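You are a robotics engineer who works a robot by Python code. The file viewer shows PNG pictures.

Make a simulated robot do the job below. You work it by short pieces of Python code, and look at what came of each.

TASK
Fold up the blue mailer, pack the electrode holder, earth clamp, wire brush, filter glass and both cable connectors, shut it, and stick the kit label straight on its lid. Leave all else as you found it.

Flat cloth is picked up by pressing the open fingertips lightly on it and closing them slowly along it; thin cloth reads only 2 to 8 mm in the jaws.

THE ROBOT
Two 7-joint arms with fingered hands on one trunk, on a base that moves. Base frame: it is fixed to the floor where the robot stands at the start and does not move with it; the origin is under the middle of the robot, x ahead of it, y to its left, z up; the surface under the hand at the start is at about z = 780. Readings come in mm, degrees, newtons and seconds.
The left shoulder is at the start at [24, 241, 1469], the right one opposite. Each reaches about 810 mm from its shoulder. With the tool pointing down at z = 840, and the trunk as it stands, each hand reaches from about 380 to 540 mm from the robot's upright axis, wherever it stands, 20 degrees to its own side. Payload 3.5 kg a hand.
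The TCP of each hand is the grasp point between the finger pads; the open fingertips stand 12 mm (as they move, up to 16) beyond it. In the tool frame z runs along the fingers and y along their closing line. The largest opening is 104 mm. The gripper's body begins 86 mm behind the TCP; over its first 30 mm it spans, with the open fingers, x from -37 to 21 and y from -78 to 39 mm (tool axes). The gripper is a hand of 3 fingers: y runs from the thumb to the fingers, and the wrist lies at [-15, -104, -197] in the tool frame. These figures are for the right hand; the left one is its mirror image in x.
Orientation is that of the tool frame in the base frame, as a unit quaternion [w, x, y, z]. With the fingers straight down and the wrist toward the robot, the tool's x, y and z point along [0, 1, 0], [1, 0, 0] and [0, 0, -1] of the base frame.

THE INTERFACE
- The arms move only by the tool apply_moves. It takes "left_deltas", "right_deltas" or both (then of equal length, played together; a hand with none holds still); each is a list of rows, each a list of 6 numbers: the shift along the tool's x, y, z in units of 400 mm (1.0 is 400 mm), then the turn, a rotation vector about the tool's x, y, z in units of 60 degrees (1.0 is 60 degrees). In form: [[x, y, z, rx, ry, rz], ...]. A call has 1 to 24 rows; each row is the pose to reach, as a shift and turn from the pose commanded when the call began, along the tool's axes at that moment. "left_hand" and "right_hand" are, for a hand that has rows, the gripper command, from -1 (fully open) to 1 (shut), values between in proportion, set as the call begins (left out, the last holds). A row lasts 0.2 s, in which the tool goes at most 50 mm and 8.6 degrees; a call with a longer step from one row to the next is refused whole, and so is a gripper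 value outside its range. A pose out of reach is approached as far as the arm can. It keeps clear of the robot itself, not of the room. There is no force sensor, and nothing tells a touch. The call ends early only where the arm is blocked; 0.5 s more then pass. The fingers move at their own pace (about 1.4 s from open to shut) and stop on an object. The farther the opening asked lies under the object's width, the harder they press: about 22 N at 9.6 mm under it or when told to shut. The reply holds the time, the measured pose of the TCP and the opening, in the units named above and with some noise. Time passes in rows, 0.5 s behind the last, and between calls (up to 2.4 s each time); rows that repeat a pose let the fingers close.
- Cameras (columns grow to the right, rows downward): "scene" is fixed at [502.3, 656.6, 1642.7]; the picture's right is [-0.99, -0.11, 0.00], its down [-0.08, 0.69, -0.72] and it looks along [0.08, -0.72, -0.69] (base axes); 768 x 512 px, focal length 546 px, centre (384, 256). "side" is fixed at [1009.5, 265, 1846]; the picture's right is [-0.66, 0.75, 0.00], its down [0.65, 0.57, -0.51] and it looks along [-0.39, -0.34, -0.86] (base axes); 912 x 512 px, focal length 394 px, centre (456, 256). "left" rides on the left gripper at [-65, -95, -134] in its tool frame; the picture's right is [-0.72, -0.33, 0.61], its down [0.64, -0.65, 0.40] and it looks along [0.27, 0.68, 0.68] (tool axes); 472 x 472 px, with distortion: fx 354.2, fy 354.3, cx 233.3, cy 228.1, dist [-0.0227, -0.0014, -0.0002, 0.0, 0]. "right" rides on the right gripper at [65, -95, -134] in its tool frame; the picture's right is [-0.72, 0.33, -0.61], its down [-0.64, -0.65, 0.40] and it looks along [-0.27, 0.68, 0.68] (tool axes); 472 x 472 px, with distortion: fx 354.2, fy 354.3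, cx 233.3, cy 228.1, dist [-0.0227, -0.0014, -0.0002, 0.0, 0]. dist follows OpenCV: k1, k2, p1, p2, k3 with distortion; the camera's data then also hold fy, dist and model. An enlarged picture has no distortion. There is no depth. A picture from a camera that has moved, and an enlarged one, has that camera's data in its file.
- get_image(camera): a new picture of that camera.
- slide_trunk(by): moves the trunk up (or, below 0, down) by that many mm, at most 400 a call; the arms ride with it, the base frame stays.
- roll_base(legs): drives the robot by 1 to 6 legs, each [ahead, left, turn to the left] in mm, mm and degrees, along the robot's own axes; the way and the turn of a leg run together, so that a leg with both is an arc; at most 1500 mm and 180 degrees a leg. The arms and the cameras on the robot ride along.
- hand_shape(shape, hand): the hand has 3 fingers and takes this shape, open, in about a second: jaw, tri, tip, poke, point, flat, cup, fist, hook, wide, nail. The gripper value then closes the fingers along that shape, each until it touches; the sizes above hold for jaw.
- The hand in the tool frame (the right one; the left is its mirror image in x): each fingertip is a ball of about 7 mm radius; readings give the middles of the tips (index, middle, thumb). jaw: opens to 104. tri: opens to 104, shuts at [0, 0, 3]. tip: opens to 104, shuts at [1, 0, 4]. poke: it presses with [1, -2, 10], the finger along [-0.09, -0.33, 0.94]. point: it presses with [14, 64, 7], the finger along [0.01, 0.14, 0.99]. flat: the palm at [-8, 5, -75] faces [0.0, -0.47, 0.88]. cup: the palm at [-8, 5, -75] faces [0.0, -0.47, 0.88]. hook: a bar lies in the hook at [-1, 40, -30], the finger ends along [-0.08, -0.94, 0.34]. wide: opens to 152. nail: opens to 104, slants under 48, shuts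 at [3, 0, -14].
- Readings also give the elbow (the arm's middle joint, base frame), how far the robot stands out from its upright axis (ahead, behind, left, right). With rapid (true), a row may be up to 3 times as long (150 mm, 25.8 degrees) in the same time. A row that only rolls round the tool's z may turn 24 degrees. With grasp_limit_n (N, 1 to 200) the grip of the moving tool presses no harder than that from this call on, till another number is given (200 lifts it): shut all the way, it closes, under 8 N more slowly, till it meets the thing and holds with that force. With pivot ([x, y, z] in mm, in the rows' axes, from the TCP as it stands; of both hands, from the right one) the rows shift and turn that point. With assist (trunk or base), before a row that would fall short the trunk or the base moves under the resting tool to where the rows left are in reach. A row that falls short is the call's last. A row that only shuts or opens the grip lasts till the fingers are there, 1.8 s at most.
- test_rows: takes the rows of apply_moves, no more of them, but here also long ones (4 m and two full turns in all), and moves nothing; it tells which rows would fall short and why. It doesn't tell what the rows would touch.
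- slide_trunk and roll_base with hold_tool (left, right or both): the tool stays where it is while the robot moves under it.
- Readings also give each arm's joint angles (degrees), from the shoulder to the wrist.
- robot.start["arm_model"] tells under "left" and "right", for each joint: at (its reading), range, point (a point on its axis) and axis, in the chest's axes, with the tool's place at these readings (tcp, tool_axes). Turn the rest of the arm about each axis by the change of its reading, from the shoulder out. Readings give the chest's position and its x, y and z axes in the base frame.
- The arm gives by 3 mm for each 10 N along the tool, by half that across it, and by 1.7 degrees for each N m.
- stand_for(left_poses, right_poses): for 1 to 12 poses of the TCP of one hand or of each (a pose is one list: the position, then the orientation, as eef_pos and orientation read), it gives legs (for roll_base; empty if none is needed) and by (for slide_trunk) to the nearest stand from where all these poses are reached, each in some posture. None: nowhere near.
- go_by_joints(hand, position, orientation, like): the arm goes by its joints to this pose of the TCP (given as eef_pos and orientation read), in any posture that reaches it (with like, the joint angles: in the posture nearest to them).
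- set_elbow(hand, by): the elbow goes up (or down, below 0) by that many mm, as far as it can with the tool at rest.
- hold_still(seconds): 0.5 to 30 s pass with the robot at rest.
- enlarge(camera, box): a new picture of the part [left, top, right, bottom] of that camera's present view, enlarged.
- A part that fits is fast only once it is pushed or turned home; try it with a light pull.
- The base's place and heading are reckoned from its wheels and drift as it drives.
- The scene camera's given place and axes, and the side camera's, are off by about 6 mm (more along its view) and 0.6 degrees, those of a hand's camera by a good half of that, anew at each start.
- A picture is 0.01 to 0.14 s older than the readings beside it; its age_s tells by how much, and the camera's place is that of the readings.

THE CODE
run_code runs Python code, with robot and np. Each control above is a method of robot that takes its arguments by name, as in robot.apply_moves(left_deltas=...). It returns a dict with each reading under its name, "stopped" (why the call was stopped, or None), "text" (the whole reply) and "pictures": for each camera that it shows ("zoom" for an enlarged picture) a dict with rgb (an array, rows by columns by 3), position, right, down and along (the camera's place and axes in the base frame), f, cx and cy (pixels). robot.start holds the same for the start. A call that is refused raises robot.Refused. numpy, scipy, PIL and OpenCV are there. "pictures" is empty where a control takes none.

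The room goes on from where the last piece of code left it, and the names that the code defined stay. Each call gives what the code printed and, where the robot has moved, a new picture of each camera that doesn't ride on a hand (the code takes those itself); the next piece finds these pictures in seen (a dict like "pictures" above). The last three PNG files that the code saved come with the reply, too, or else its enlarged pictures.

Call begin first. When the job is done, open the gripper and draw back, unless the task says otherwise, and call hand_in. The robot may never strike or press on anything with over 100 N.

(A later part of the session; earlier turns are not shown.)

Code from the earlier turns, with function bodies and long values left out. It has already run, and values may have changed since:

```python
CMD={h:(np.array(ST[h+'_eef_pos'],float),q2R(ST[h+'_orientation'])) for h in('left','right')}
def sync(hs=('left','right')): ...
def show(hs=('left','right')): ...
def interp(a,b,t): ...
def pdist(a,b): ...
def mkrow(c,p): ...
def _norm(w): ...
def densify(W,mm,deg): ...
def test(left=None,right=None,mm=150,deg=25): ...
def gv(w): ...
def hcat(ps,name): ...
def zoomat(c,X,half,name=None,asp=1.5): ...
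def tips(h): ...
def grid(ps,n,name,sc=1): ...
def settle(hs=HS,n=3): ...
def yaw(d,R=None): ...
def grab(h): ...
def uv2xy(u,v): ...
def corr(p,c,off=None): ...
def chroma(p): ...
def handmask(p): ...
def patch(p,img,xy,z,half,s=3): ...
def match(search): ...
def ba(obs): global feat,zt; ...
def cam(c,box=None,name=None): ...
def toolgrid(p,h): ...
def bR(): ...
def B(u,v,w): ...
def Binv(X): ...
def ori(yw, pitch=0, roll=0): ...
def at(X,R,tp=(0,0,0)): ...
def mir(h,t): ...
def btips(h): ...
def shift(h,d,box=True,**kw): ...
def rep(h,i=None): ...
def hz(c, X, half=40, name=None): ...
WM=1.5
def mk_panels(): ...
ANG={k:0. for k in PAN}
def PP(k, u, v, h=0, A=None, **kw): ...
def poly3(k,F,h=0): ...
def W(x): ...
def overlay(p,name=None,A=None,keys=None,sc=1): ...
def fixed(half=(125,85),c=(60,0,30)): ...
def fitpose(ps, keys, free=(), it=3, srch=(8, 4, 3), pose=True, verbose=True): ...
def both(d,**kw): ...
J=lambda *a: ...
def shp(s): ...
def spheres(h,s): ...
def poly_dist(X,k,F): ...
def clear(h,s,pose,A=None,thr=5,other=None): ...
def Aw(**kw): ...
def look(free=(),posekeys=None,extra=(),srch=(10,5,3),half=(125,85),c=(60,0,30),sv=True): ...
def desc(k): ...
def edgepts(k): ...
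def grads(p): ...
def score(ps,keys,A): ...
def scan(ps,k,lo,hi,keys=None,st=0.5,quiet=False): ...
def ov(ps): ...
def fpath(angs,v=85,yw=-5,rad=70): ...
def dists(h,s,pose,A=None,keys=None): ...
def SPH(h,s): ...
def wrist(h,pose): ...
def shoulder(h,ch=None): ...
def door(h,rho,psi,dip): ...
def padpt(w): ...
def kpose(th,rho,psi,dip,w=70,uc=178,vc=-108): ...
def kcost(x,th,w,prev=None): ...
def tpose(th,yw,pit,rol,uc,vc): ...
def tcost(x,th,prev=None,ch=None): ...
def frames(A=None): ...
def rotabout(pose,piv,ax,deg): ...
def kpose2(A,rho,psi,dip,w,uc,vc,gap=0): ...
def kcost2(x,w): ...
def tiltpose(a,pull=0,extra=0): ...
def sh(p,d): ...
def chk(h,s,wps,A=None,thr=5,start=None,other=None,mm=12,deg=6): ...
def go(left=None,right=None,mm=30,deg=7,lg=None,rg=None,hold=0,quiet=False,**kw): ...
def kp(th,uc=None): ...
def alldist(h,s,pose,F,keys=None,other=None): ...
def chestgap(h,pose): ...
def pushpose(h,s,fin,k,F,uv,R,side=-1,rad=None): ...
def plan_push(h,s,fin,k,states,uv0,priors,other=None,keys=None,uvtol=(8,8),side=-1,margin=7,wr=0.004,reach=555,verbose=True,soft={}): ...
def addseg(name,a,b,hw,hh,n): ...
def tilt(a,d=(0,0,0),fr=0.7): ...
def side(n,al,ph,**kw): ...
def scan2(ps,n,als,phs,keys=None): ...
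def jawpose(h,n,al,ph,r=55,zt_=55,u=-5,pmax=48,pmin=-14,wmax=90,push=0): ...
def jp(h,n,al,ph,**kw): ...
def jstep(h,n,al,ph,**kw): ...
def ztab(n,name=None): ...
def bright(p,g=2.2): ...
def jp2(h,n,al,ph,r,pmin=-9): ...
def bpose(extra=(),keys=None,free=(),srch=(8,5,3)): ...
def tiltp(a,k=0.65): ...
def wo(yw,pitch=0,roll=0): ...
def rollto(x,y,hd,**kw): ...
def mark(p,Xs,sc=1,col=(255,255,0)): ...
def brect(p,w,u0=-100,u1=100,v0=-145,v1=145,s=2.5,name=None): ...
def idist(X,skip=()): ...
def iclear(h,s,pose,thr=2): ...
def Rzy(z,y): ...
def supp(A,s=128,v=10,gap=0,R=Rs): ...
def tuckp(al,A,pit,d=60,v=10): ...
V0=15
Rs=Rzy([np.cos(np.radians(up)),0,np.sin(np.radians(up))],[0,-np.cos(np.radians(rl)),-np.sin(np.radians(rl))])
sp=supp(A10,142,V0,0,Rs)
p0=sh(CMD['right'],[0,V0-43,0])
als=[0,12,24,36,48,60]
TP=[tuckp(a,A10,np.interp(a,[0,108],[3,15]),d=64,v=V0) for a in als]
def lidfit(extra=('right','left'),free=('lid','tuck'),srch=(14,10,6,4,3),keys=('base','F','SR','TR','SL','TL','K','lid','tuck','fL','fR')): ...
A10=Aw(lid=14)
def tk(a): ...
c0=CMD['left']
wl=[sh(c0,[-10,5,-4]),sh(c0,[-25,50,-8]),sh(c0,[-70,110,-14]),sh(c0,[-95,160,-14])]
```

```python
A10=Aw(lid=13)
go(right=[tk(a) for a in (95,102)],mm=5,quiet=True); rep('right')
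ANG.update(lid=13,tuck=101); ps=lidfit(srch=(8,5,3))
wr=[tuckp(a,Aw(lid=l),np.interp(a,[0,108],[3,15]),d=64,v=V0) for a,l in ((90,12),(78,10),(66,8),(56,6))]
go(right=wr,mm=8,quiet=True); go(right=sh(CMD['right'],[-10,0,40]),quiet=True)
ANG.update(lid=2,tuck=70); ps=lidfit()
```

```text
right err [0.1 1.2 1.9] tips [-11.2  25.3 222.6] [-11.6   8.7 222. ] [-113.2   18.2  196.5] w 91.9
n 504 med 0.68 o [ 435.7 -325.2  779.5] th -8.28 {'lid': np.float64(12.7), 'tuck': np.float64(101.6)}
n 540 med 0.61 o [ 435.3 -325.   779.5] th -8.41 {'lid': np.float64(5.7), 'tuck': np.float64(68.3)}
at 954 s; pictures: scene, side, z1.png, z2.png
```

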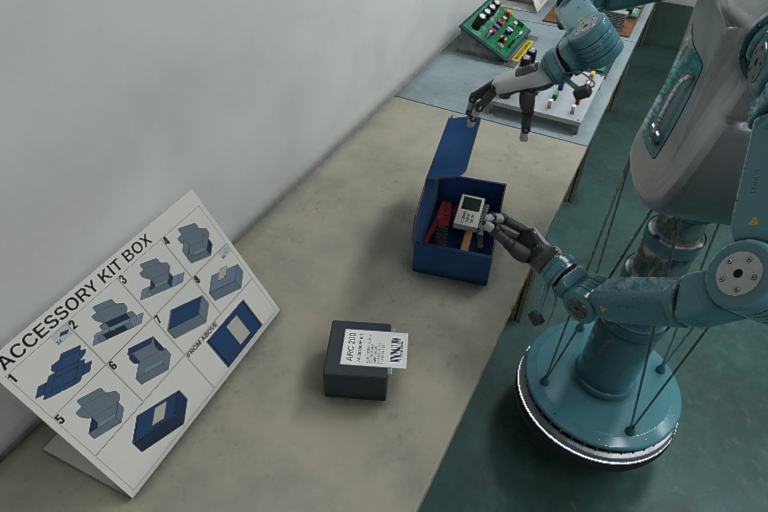

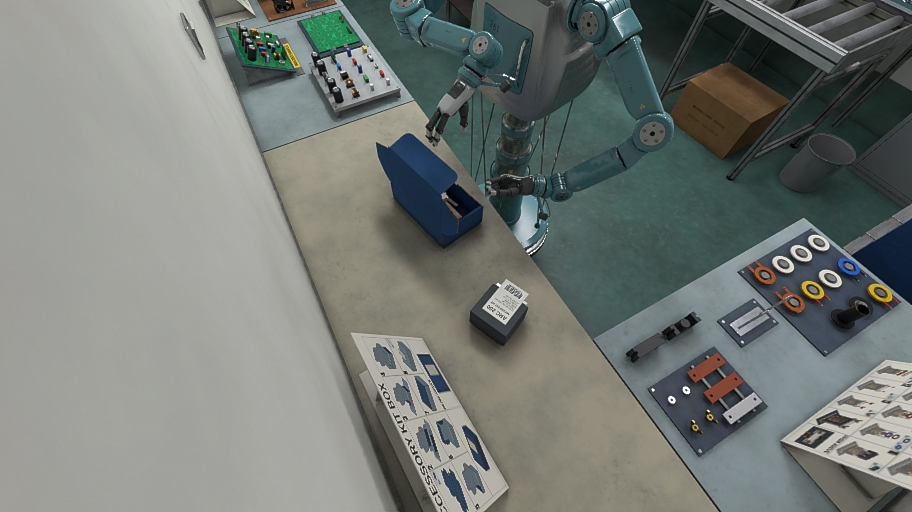

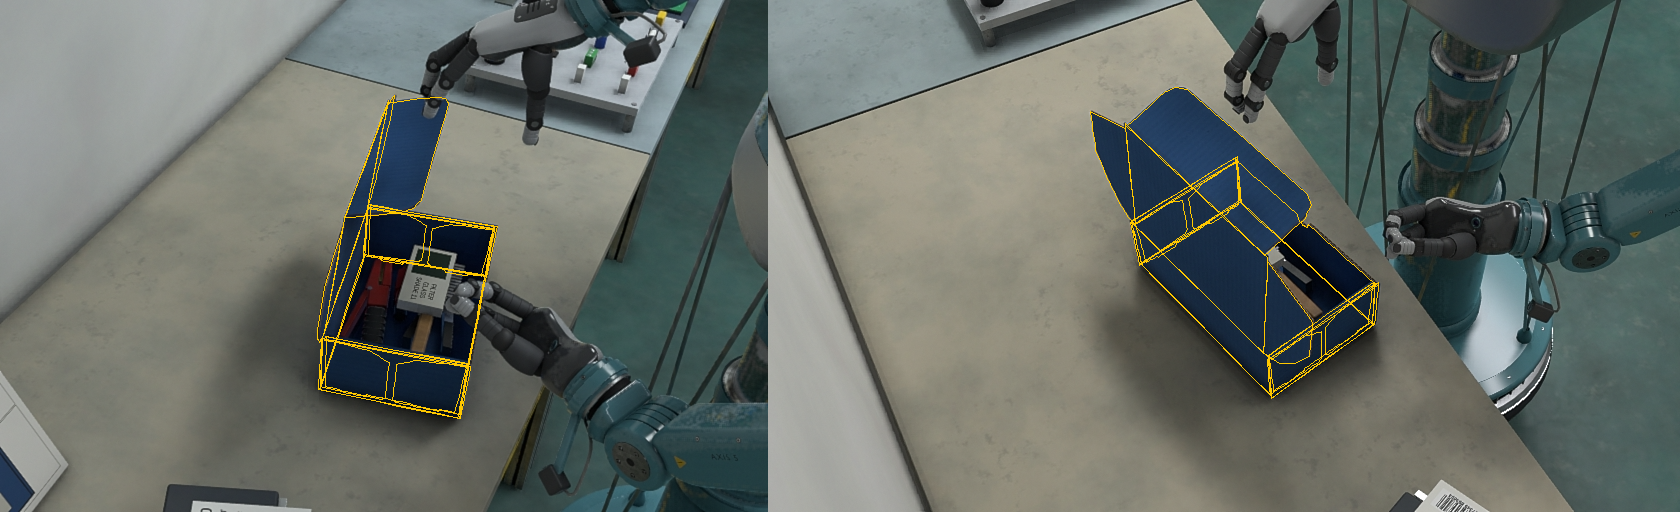

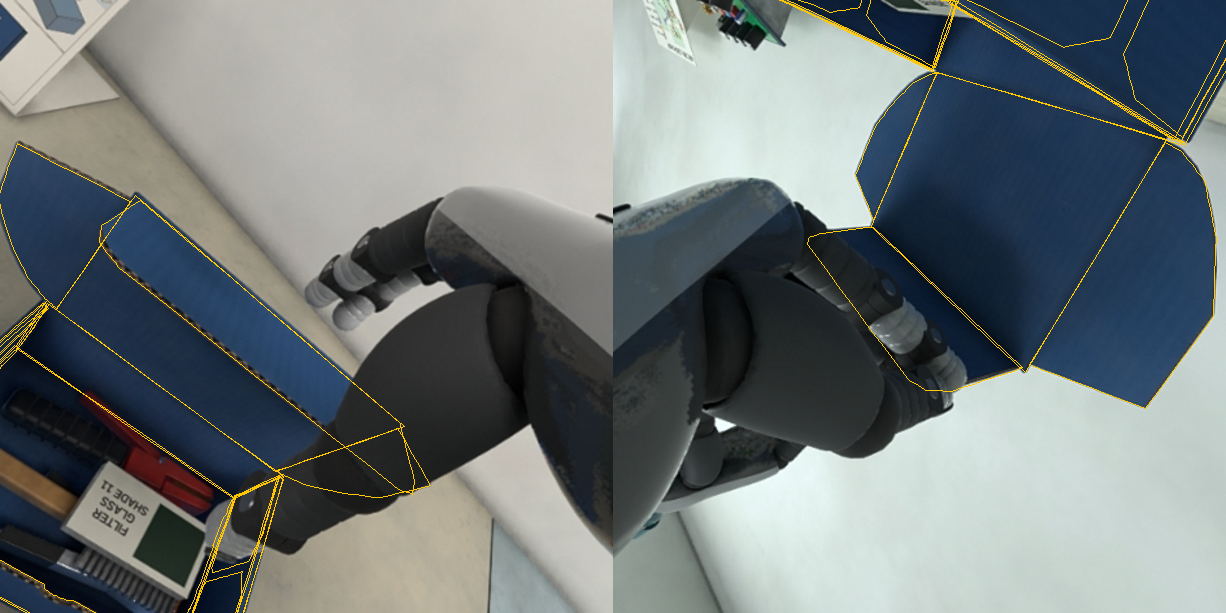

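```python
def flapp(h,al,A,s=72,d=60,roll=30,yaw=0,pit=0,wd=70):
    sg=1 if h=='left' else -1; k='fL' if h=='left' else 'fR'; A=dict(A); A[k]=al
    R=ori(yaw*sg,pit,-sg*roll); S=shp(wd); tp=mir(h,(S['i'][2]+S['m'][2])/2)
    p=at(W(PP(k,163.7+s,sg*(122+d),-8.5,A=A)),R,tp)
    F=frames(A); n,C,r=spheres(h,wd); m=np.isin(n,['i3','m3'])
    X=Binv(p[0]+C[m]@R.T); loc=(X-F[k][1])@F[k][0]; dmin=((WM-loc[:,2])-1.5-r[m]).min()
    return (p[0]+bR()@F[k][0][:,2]*dmin,R)
holdp={'right':at(W(PP('F',-81.7-58,35)),ori(0,2),[0,0,3]),'left':at(W(PP('F',-81.7-58,-35)),ori(0,2),[0,0,3])}
print(clear('right',36,holdp['right'],None,8),iclear('right',36,holdp['right'],12),iclear('left',36,holdp['left'],12))
FS=[(0,6),(10,14),(25,16),(40,14),(55,12),(70,10),(85,8),(100,7),(108,7)]
for a,l in FS:
    A=Aw(lid=l); p=flapp('left',a,A,yaw=np.interp(a,[0,100],[0,15])); print(a,Binv(p[0]).round(0),round(np.linalg.norm(wrist('left',p)-shoulder('left'))),clear('left',70,p,dict(A,fL=a),8,('right',2,holdp['right'])))
```

```text
{} {'glass': 6.4} {'bris': 11.3, 'glass': 2.1}
0 [ 44. 182. 160.] 451 {'i1-fL': 2.5, 'i2-fL': 3.7, 'i3-fL': 0.5, 'm3-fL': 0.1}
10 [ 24. 181. 158.] 433 {'i2-fL': 5.9, 'i3-fL': 0.1, 'm3-fL': 0.6}
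25 [  7. 178. 153.] 417 {'i2-fL': 7.4, 'i3-fL': 0.1, 'm3-fL': 3.5}
40 [ -3. 171. 151.] 404 {'i2-fL': 7.7, 'i3-fL': 0.1, 'm3-fL': 6.9}
55 [-12. 161. 151.] 390 {'i2-fL': 7.8, 'i3-fL': 0.1}
70 [-20. 148. 151.] 377 {'i2-fL': 7.6, 'i3-fL': 0.1}
85 [-24. 133. 152.] 366 {'i2-fL': 7.2, 'i3-fL': 0.1}
100 [-26. 116. 153.] 358 {'i2-fL': 6.6, 'i3-fL': 0.1}
108 [-26. 107. 153.] 357 {'i2-fL': 6.0, 'i3-fL': 0.1}
at 954 s; pictures: none, as the robot has not moved
```

```python
def fp(h,a,l): return flapp(h,a,Aw(lid=l),yaw=np.interp(a,[0,100],[0,15]))
f0=sh(fp('left',0,5.7),[14,0,0])
wl=[(B(-40,230,230),ori(-20,25,-30)),sh(f0,[-5,55,60]),sh(f0,[0,22,20]),f0]
chk('left',70,wl,thr=15,other=('right',90,CMD['right'])); test(left=wl+[fp('left',a,l) for a,l in FS[1:-1]])
hp=holdp['right']
wr=[(B(-85,30,300),ori(0,5)),sh(hp,[0,0,75]),hp]
chk('right',36,wr,thr=15,other=('left',70,f0)); test(right=wr)
```

```text
n 41 reach 463 {'i3-fL': (14.2, 40), 'm3-fL': (13.7, 40), 'i1-fL': (14.7, 40)}
every row is in reach
left fingertips at the last pose, as now bent (base frame): [[431.0, -214.0, 935.0], [428.0, -198.0, 926.0], [426.0, -206.0, 932.0]]
n 25 reach 522 {'i3-F': (14.9, 22), 'm3-F': (14.5, 22)}
every row is in reach
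right fingertips at the last pose, as now bent (base frame): [[414.0, -280.0, 840.0], [411.0, -297.0, 840.0], [309.0, -271.0, 838.0]]
at 954 s; pictures: scene, side
```

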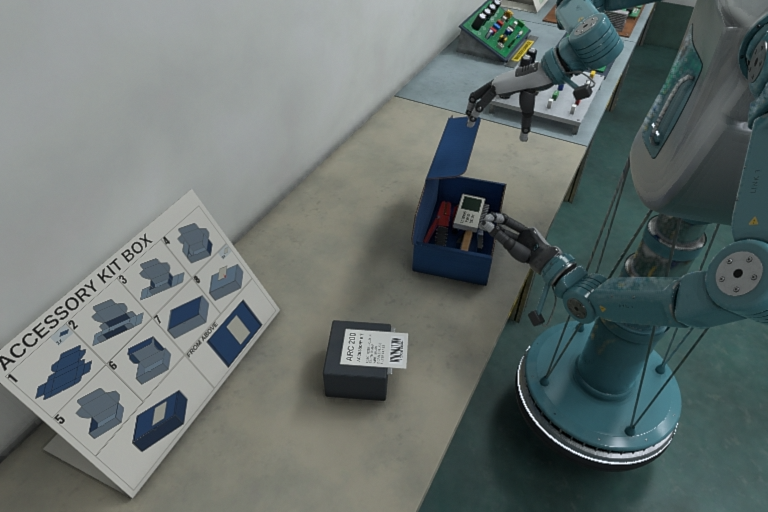

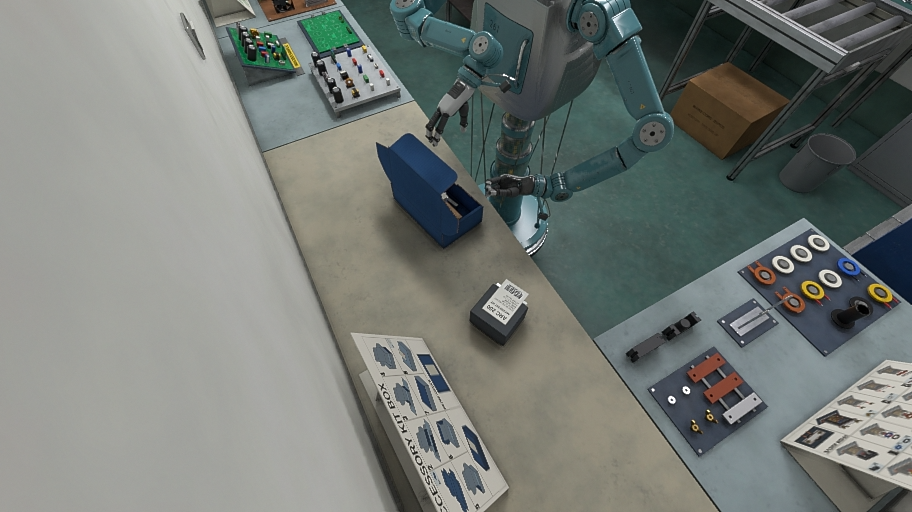

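```python
go(left=wl[:2],lg=gv(70),quiet=True); go(left=wl[2:],mm=12,quiet=True); rep('left')
go(right=wr[:2],rg=gv(32),quiet=True); go(right=hp,mm=12,quiet=True); rep('right')
go(right=hp,rg=1,hold=2,quiet=True,grasp_limit_n=200); rep('right')
go(right=sh(hp,[0,0,-4.5]),mm=3,quiet=True); rep('right')
go(left=[fp('left',a,l) for a,l in FS[:5]],mm=6,quiet=True); rep('left'); rep('right')
ANG.update(lid=13,fL=52); ps=lidfit(free=('lid','fL'))
```

```text
left err [1.2 0.2 2.4] tips [101.1 173.7 163.5] [101.4 188.9 153.5] [ 15.8 180.  159.7] w 68.3
right err [ 0.9 -0.4 -0.5] tips [-56.9  40.   59.1] [-56.6  23.7  58.6] [-103.7   34.9   58.3] w 31.3
right err [ 1.5 -0.2  1. ] tips [-73.8  39.8  59.8] [-73.   25.2  59.8] [-86.2  34.2  59.9] w 0.0
right err [1.7 0.  3.8] tips [-73.7  40.   58.1] [-72.8  25.4  58.1] [-86.   34.5  58.2] w 0.0
left err [0.4 0.8 1.1] tips [ 29.5 160.8 151.5] [ 28.3 174.9 142.7] [-55.1 153.6 148.8] w 69.8
right err [1.8 0.1 3.8] tips [-73.6  40.1  58.1] [-74.5  25.6  57.3] [-85.9  34.6  58.2] w 0.0
n 489 med 0.53 o [ 436.2 -325.1  779.5] th -8.08 {'lid': np.float64(15.2), 'fL': np.float64(48.2)}
at 973 s; pictures: scene, side, z1.png, z2.png
```

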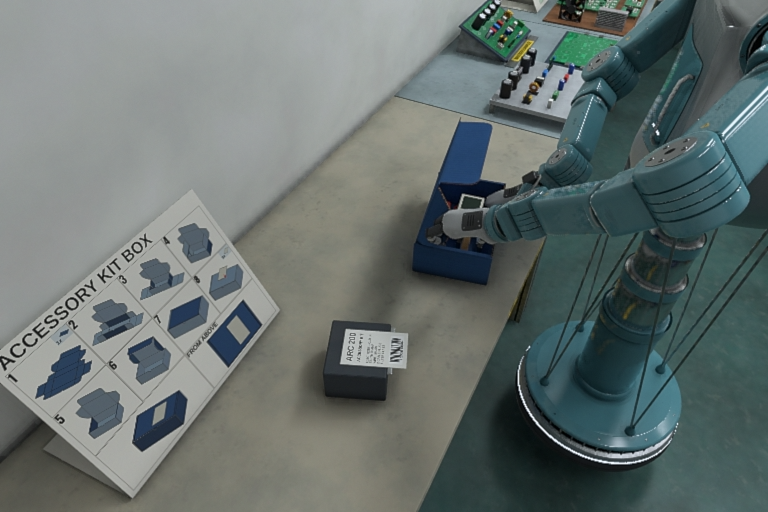

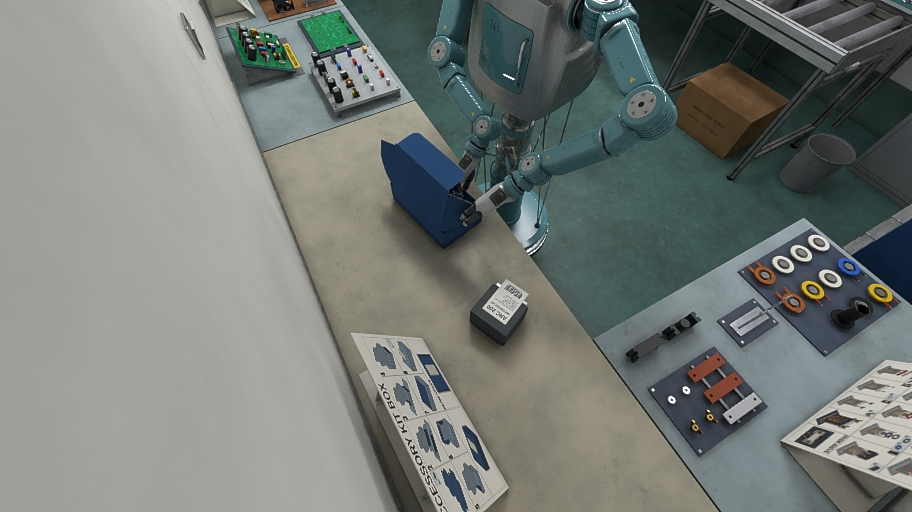

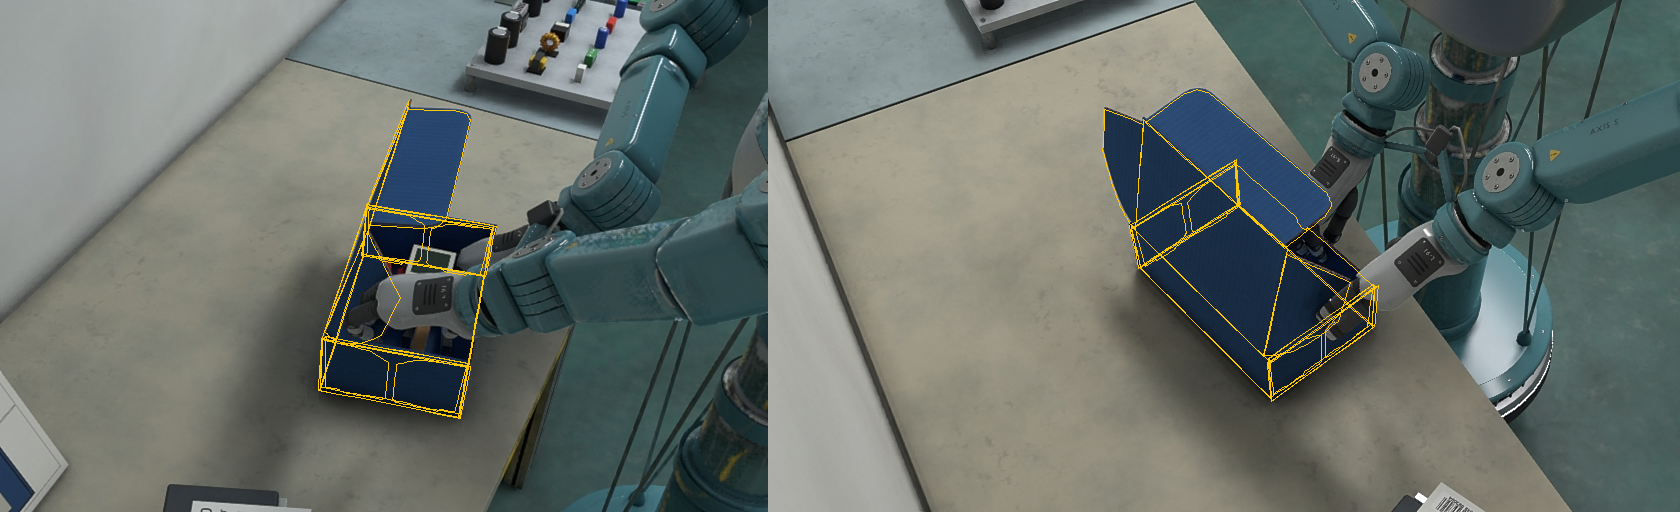

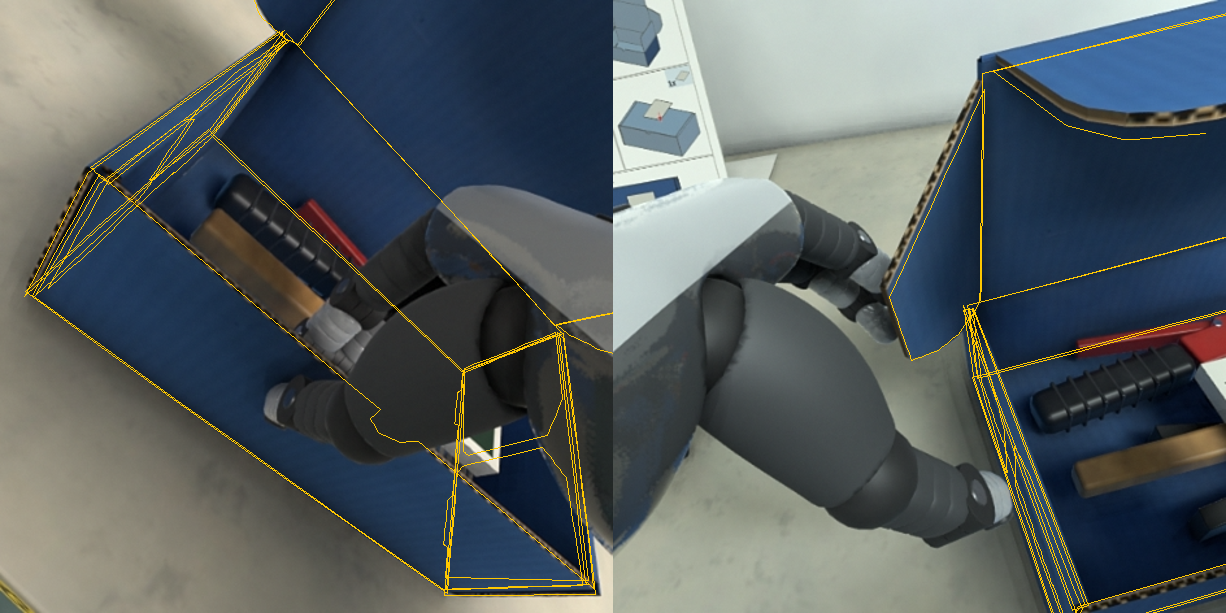

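```python
go(left=[fp('left',a,l) for a,l in [(70,11),(85,10),(100,9)]],mm=6,quiet=True); rep('left'); rep('right')
ANG.update(lid=11,fL=97); ps=lidfit(free=('lid','fL','tuck'),srch=(10,6,4,3))
```

```text
left err [1.5 1.2 1.9] tips [ 14.7 121.  152.1] [ 11.9 135.  143.4] [-68.4 104.  149.5] w 68.7
right err [ 2.  -0.2  3.8] tips [-74.1  40.9  58.5] [-74.4  24.4  58.7] [-86.3  34.7  58.2] w 0.0
n 515 med 0.52 o [ 436.4 -325.6  779.5] th -8.19 {'lid': np.float64(10.7), 'fL': np.float64(101.8), 'tuck': np.float64(67.2)}
at 975 s; pictures: scene, side, z1.png, z2.png
```

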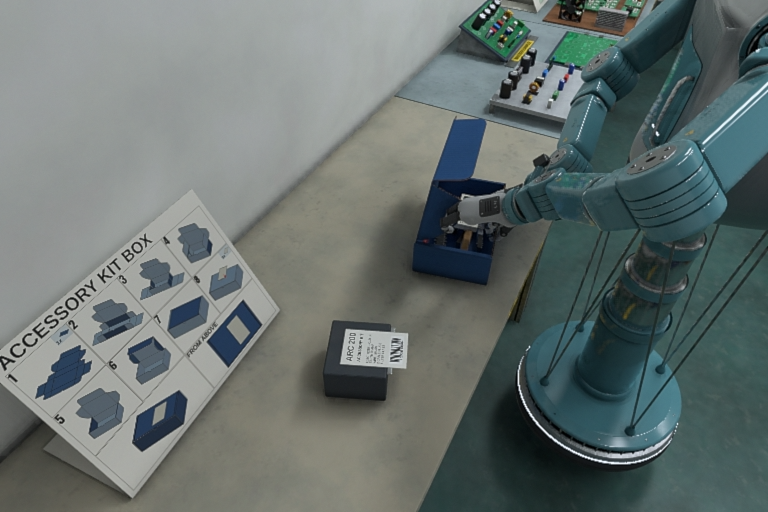

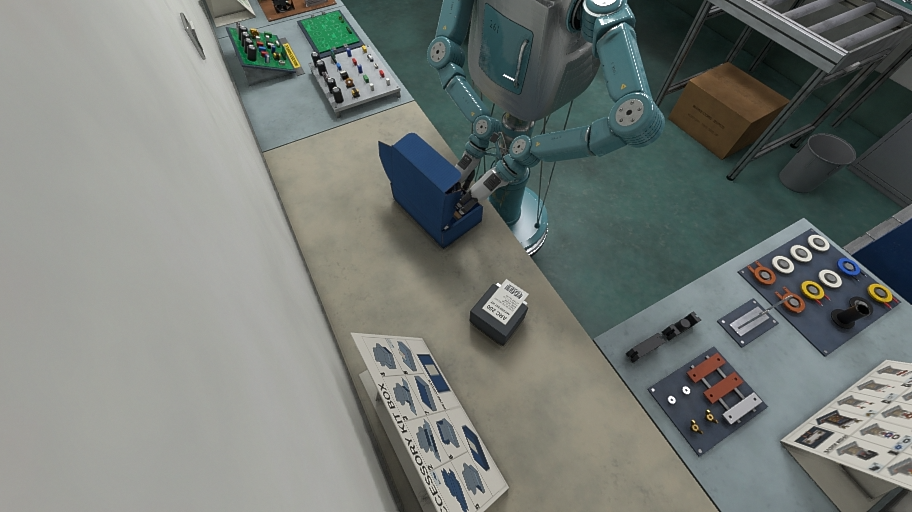

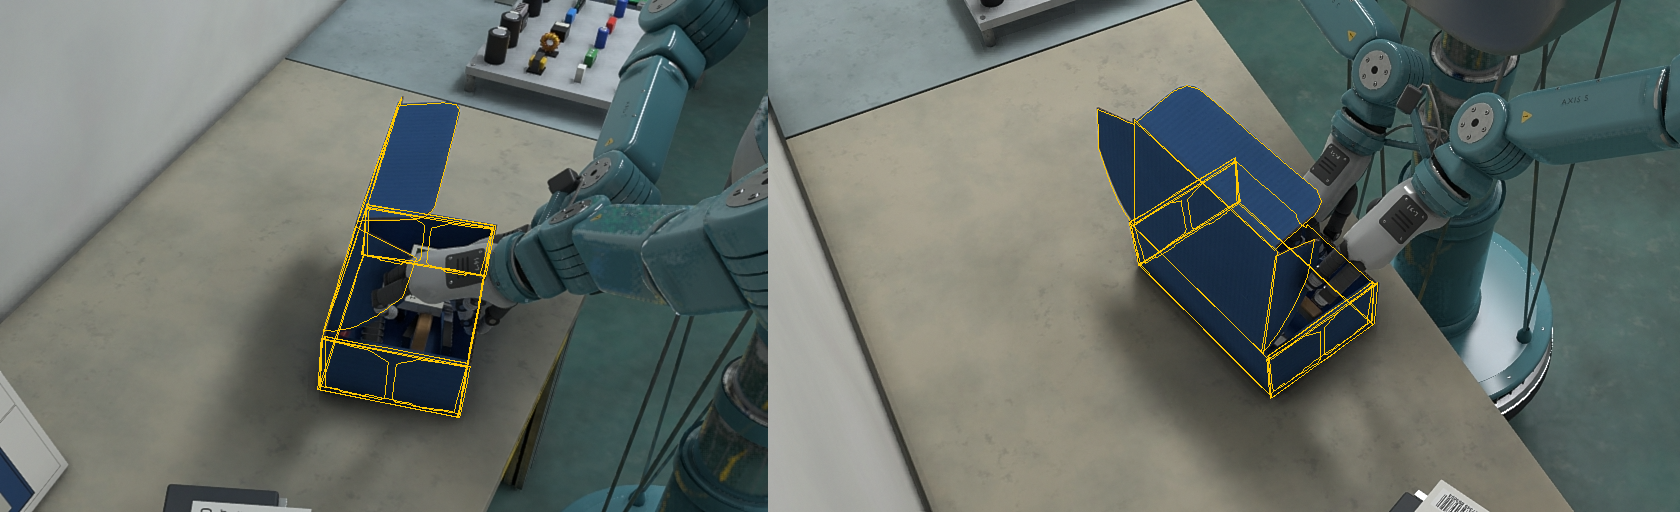

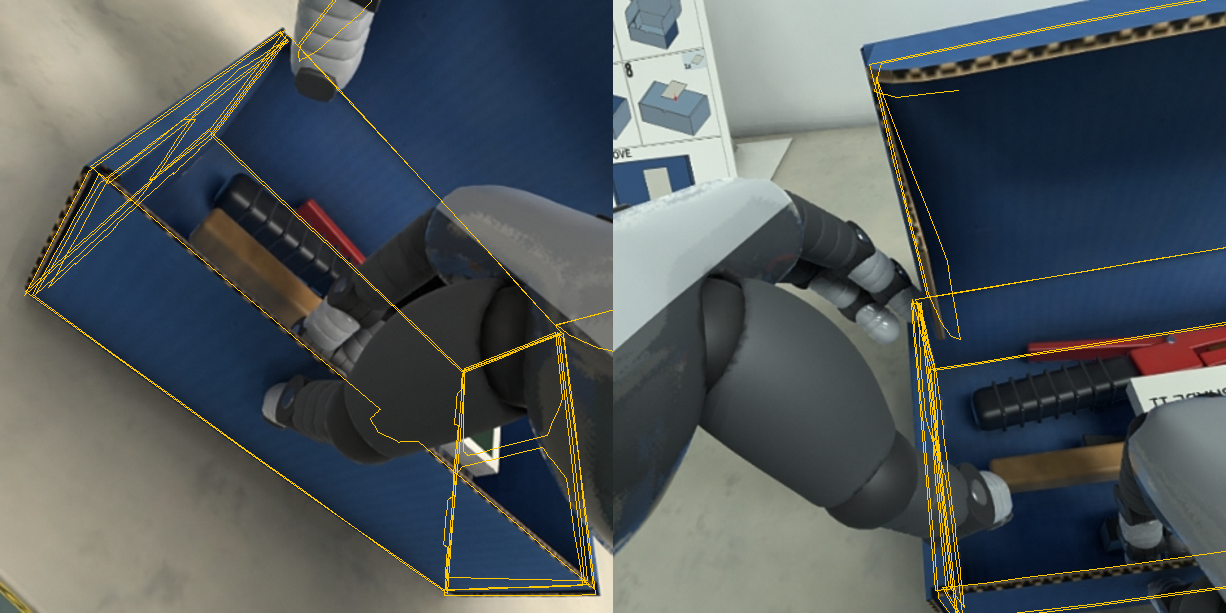

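```python
go(left=[fp('left',a,l) for a,l in [(85,9),(70,8),(55,8)]],mm=8,quiet=True)
go(left=[sh(CMD['left'],[0,25,15]),sh(CMD['left'],[-60,50,40])],mm=15,quiet=True)
go(right=hp,mm=4,quiet=True); go(rg=gv(32),hold=1,quiet=True); go(right=sh(hp,[0,0,75]),mm=15,quiet=True)
ANG.update(lid=8,fL=65); ps=lidfit(free=('lid','fL','tuck'),srch=(10,6,4,3))
holdp={'left':at(W(PP('F',-81.7-58,-35)),ori(0,2),[0,0,3])}
f0=sh(fp('right',0,ANG['lid']),[14,0,0])
wr=[(B(-90,-120,150),ori(0,2,10)),(B(-50,-240,190),ori(0,0,25)),sh(f0,[-5,-55,45]),sh(f0,[0,-22,20]),f0]
chk('right',70,wr,thr=15,other=('left',70,CMD['left'])); test(right=wr+[fp('right',a,l) for a,l in FS[1:-1]])
hp=holdp['left']
wl=[(B(-95,100,170),ori(0,2,-5)),sh(hp,[0,0,75]),hp]
chk('left',32,wl,thr=15,other=('right',70,f0)); test(left=wl)
print(clear('right',70,fp('right',100,9),Aw(fR=100),15,('left',2,hp)))
```

```text
n 535 med 0.61 o [ 434.6 -323.   779.5] th -8.37 {'lid': np.float64(5.9), 'fL': np.float64(64.3), 'tuck': np.float64(67.0)}
n 41 reach 472 {'i3-fR': (14.7, 40), 'm3-fR': (14.3, 40)}
every row is in reach
right fingertips at the last pose, as now bent (base frame): [[417.0, -435.0, 933.0], [411.0, -450.0, 924.0], [371.0, -423.0, 931.0]]
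n 29 reach 406 {'i3-F': (12.6, 26), 'm3-F': (12.1, 26), 't3-F': (13.1, 28)}
left hand would fall short: row 2, 3, 4 (row 2: the arm would meet the other arm; short by 19.0 mm and 4.0 degrees; the last pose is in reach with the trunk moved by 50.0 mm; with assist the robot looks for a place from which the rows are in reach)
left fingertips at the last pose, as now bent (base frame): [[392.0, -358.0, 841.0], [394.0, -341.0, 841.0], [309.0, -340.0, 839.0]]
{'i2-fR': 7.3, 'i3-fR': 0.8}
at 985 s; pictures: scene, side, z1.png, z2.png
```

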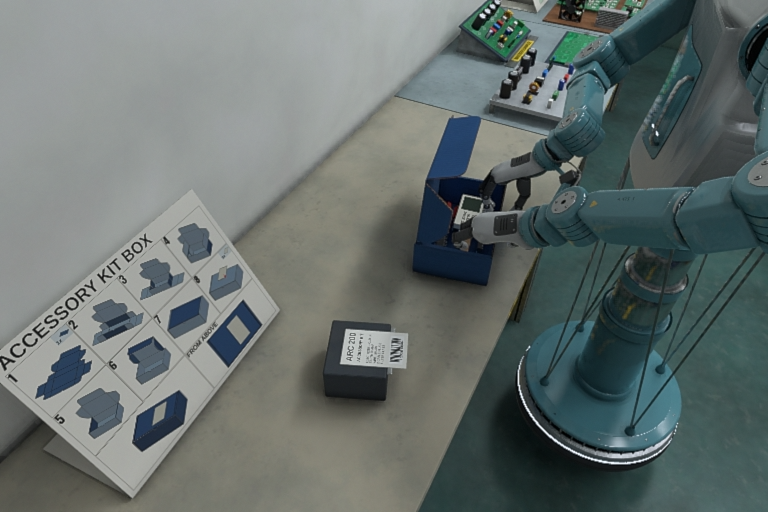

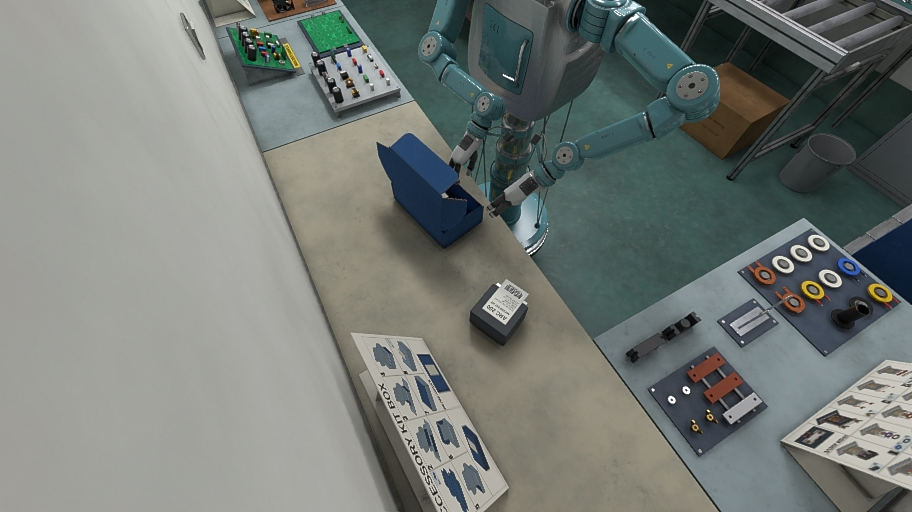

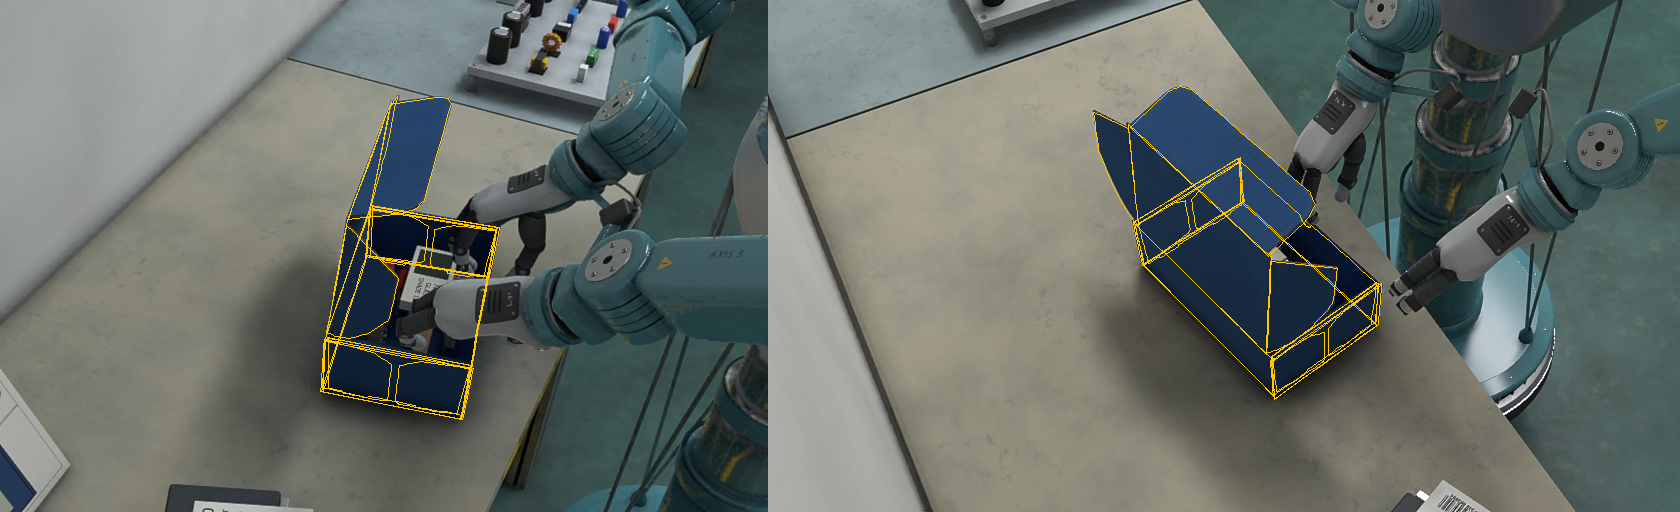

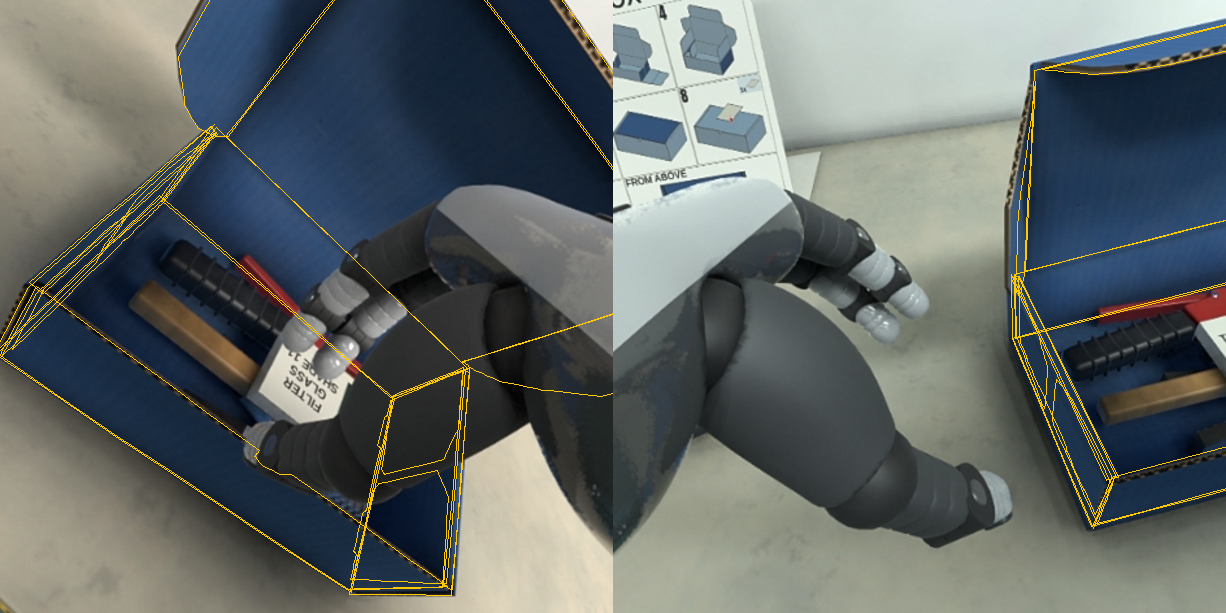

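```python
fitpose(ps[:2],['base','F','SR','TR','SL','TL','K','lid','tuck','fL','fR'],free=['lid','fL'],srch=(5,3))
hp=at(W(PP('F',-81.7-60,-35)),ori(0,2),[0,0,3])
f0=sh(fp('right',0,ANG['lid']),[14,0,0])
wr=[(B(-90,-120,150),ori(0,2,10)),(B(-50,-240,190),ori(0,0,25)),sh(f0,[-5,-55,45]),sh(f0,[0,-22,20]),f0]
go(right=wr[0],quiet=True); go(right=wr[1:3],rg=gv(70),quiet=True); go(right=wr[3:],mm=12,quiet=True); rep('right')
wl=[(B(-95,100,170),ori(0,2,-5)),sh(hp,[0,0,75]),hp]
test(left=wl)
go(left=wl[:2],lg=gv(28),quiet=True); go(left=hp,mm=10,quiet=True); rep('left')
go(left=hp,lg=1,hold=2,quiet=True,grasp_limit_n=200); rep('left')
go(left=sh(hp,[0,0,-4.5]),mm=3,quiet=True); rep('left')
go(right=[fp('right',a,l) for a,l in FS[:5]],mm=6,quiet=True); rep('right'); rep('left')
go(right=[fp('right',a,l) for a,l in [(70,11),(85,10),(100,9)]],mm=6,quiet=True); rep('right'); rep('left')
ANG.update(lid=11,fR=97); ps=lidfit(free=('lid','fR','fL'),srch=(10,6,4,3))
```

```text
n 378 med 0.57 o [ 434.7 -324.1  779.5] th -8.50 {'lid': np.float64(6.0), 'fL': np.float64(65.2)}
right err [ 0.8 -0.8  1.3] tips [ 101.3 -176.1  161.2] [ 100.8 -189.6  152.6] [  15.5 -180.9  158.3] w 71.5
every row is in reach
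left fingertips at the last pose, as now bent (base frame): [[392.0, -359.0, 843.0], [394.0, -342.0, 843.0], [309.0, -341.0, 841.0]]
left err [ 1.4 -1.   1. ] tips [-58.9 -41.7  61.5] [-57.2 -24.8  62.8] [-101.3  -36.6   61.5] w 26.3
left err [ 1.3 -0.7  0.8] tips [-75.2 -42.5  61.2] [-74.1 -24.8  62.1] [-87.5 -37.6  62.5] w 0.0
left err [ 2.  -2.2  5.1] tips [-74.5 -44.   61. ] [-73.4 -26.4  61.9] [-86.8 -39.1  62.3] w 0.0
right err [-0.4 -0.4  2.9] tips [  28.9 -160.9  152.2] [  27.8 -174.5  144.4] [ -55.3 -153.6  150.4] w 71.2
left err [ 2.2 -2.3  5.4] tips [-74.7 -44.4  60.5] [-73.2 -26.4  62.2] [-86.7 -39.1  62.6] w 0.0
right err [ 0.9 -1.1  1.1] tips [  13.8 -121.   151.5] [  11.4 -135.   142.5] [ -68.6 -104.1  148.6] w 70.9
left err [ 1.7 -1.5  4.7] tips [-74.8 -41.3  61.3] [-73.7 -25.8  61.4] [-86.8 -36.7  61.2] w 0.0
n 579 med 0.70 o [ 435.2 -324.9  779.5] th -8.33 {'lid': np.float64(10.2), 'fR': np.float64(90.5), 'fL': np.float64(64.8)}
at 1003 s; pictures: scene, side, z1.png, z2.png
```

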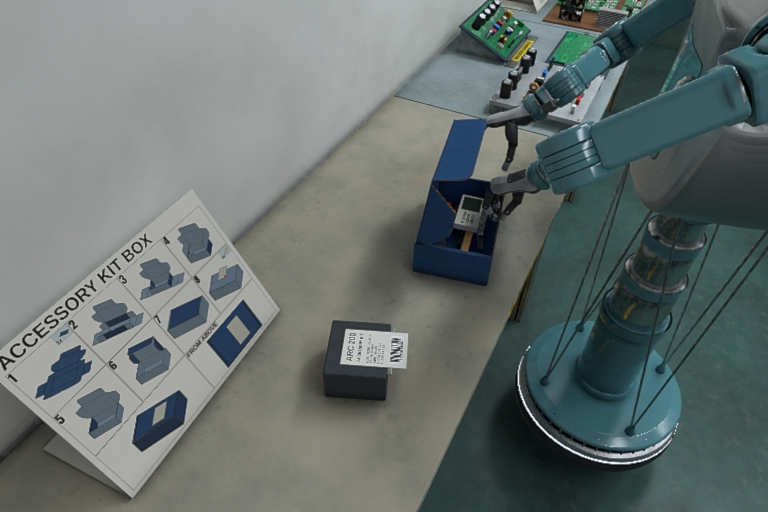

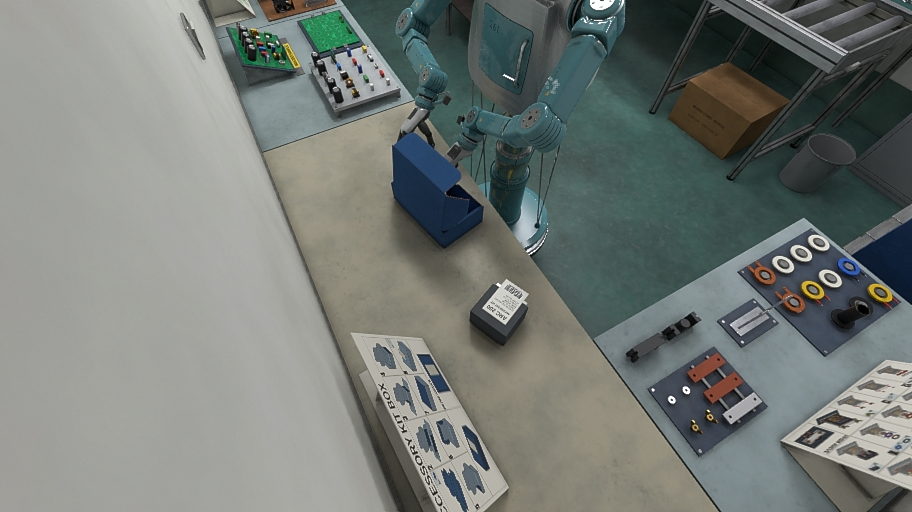

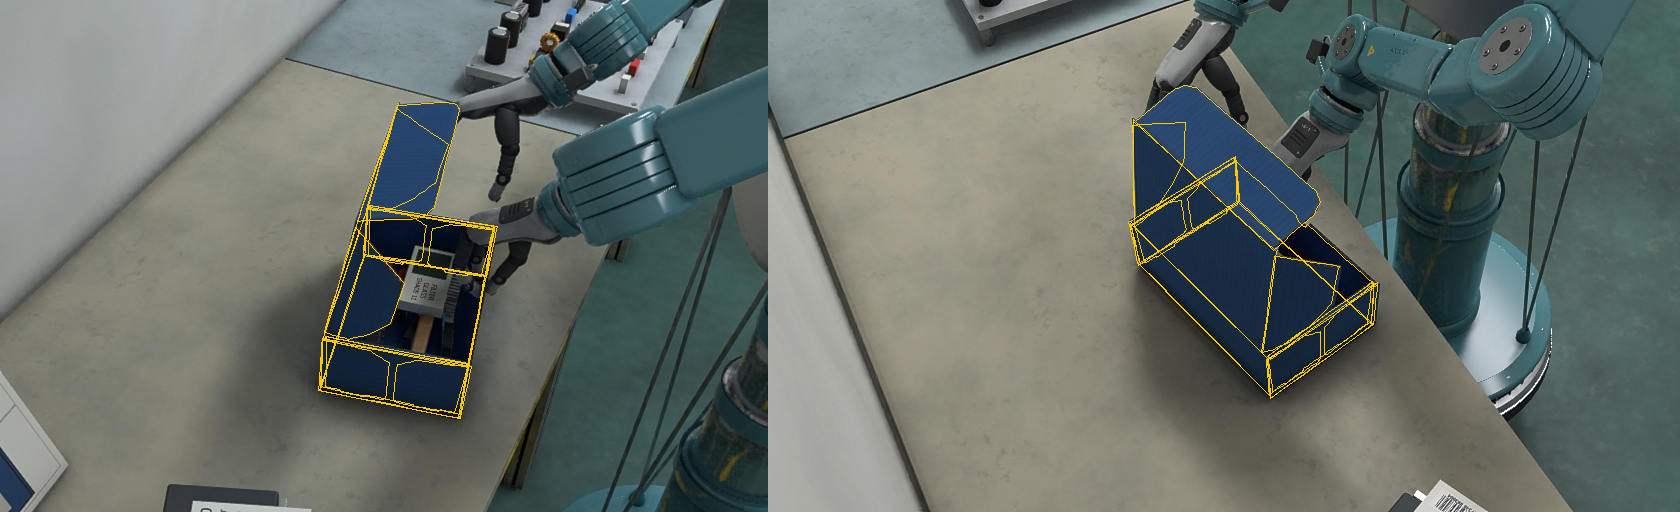

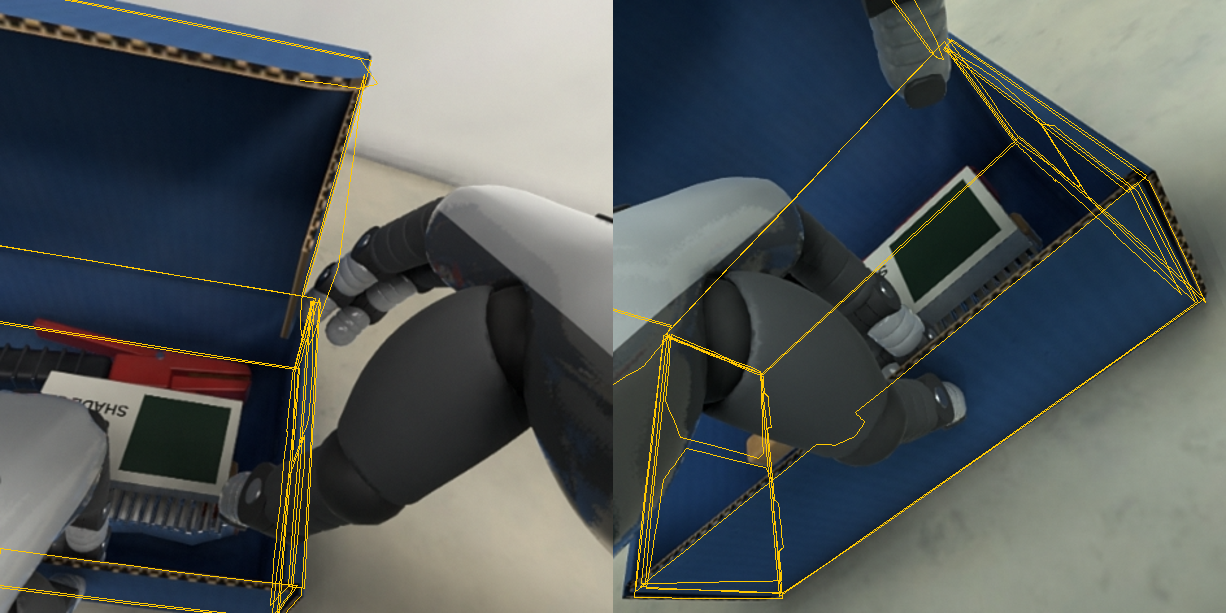

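```python
go(right=[fp('right',a,l) for a,l in [(85,9),(70,8),(55,8)]],mm=8,quiet=True)
go(right=sh(CMD['right'],[-5,-20,25]),mm=15,quiet=True)
go(left=hp,mm=4,quiet=True); go(lg=gv(28),hold=1,quiet=True); go(left=sh(hp,[-5,0,80]),mm=15,quiet=True)
go(left=[(B(-95,100,170),ori(0,2,-10)),(B(-60,190,190),ori(-10,0,-30))],lg=gv(50),quiet=True)
ANG.update(lid=6,fR=65); ps=lidfit(free=('lid','fL','fR','tuck'),srch=(10,6,4,3))
fitpose(ps[:2],['base','F','SR','TR','SL','TL','K','lid','tuck','fL','fR'],free=['lid'],srch=(5,3))
def cp(h,al,l,yaw=-15,roll=35,pit=0,s=105,d=52): return flapp(h,al,Aw(lid=l),s=s,d=d,roll=roll,yaw=yaw,pit=pit,wd=50)
for yaw,roll in ((0,35),(-15,35),(-15,45),(-25,45)):
  print(yaw,roll)
  for l in (6,25,45,55):
    p=cp('left',96,l,yaw,roll); print('  ',l,round(np.linalg.norm(wrist('left',p)-shoulder('left'))),clear('left',50,p,Aw(lid=l,fL=96),9))
```

```text
n 524 med 0.56 o [ 434.8 -324.6  779.5] th -8.66 {'lid': np.float64(6.1), 'fL': np.float64(64.4), 'fR': np.float64(63.4), 'tuck': np.float64(67.6)}
n 402 med 0.48 o [ 434.8 -324.5  779.5] th -8.54 {'lid': np.float64(6.1)}
0 35
   6 388 {'i2-fL': 6.5, 'i3-fL': 0.1}
   25 380 {'i2-fL': 6.2, 'i3-fL': 0.1}
   45 390 {'i2-fL': 5.9, 'i3-fL': 0.1}
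   55 401 {'m3-SL': 7.2, 'm3-TL': 6.5, 'i2-fL': 5.9, 'i3-fL': 0.1}
-15 35
   6 427 {'i2-fL': 4.5, 'i3-fL': 0.1}
   25 418 {'i2-fL': 4.2, 'i3-fL': 0.1}
   45 425 {'i2-fL': 4.0, 'i3-fL': 0.1}
   55 434 {'m3-SL': 7.1, 'm3-TL': 6.3, 'i2-fL': 4.0, 'i3-fL': 0.1}
-15 45
   6 452 {'i2-fL': 6.1, 'i3-fL': 0.1}
   25 445 {'i2-fL': 5.9, 'i3-fL': 0.1}
   45 453 {'i2-fL': 5.8, 'i3-fL': 0.1}
   55 463 {'m3-SL': 5.7, 'm3-TL': 4.7, 'm3-IL': 8.6, 'i2-fL': 5.8, 'i3-fL': 0.1}
-25 45
   6 483 {'i2-fL': 4.5, 'i3-fL': 0.1, 'm2-fL': 8.4, 'm3-fL': 8.4}
   25 474 {'i2-fL': 4.3, 'i3-fL': 0.1, 'm2-fL': 8.7, 'm3-fL': 8.7}
   45 480 {'i2-fL': 4.2, 'i3-fL': 0.1}
   55 489 {'m3-SL': 5.6, 'm3-TL': 4.5, 'm3-IL': 8.2, 'i2-fL': 4.2, 'i3-fL': 0.1}
at 1015 s; pictures: scene, side, z1.png, z2.png
```

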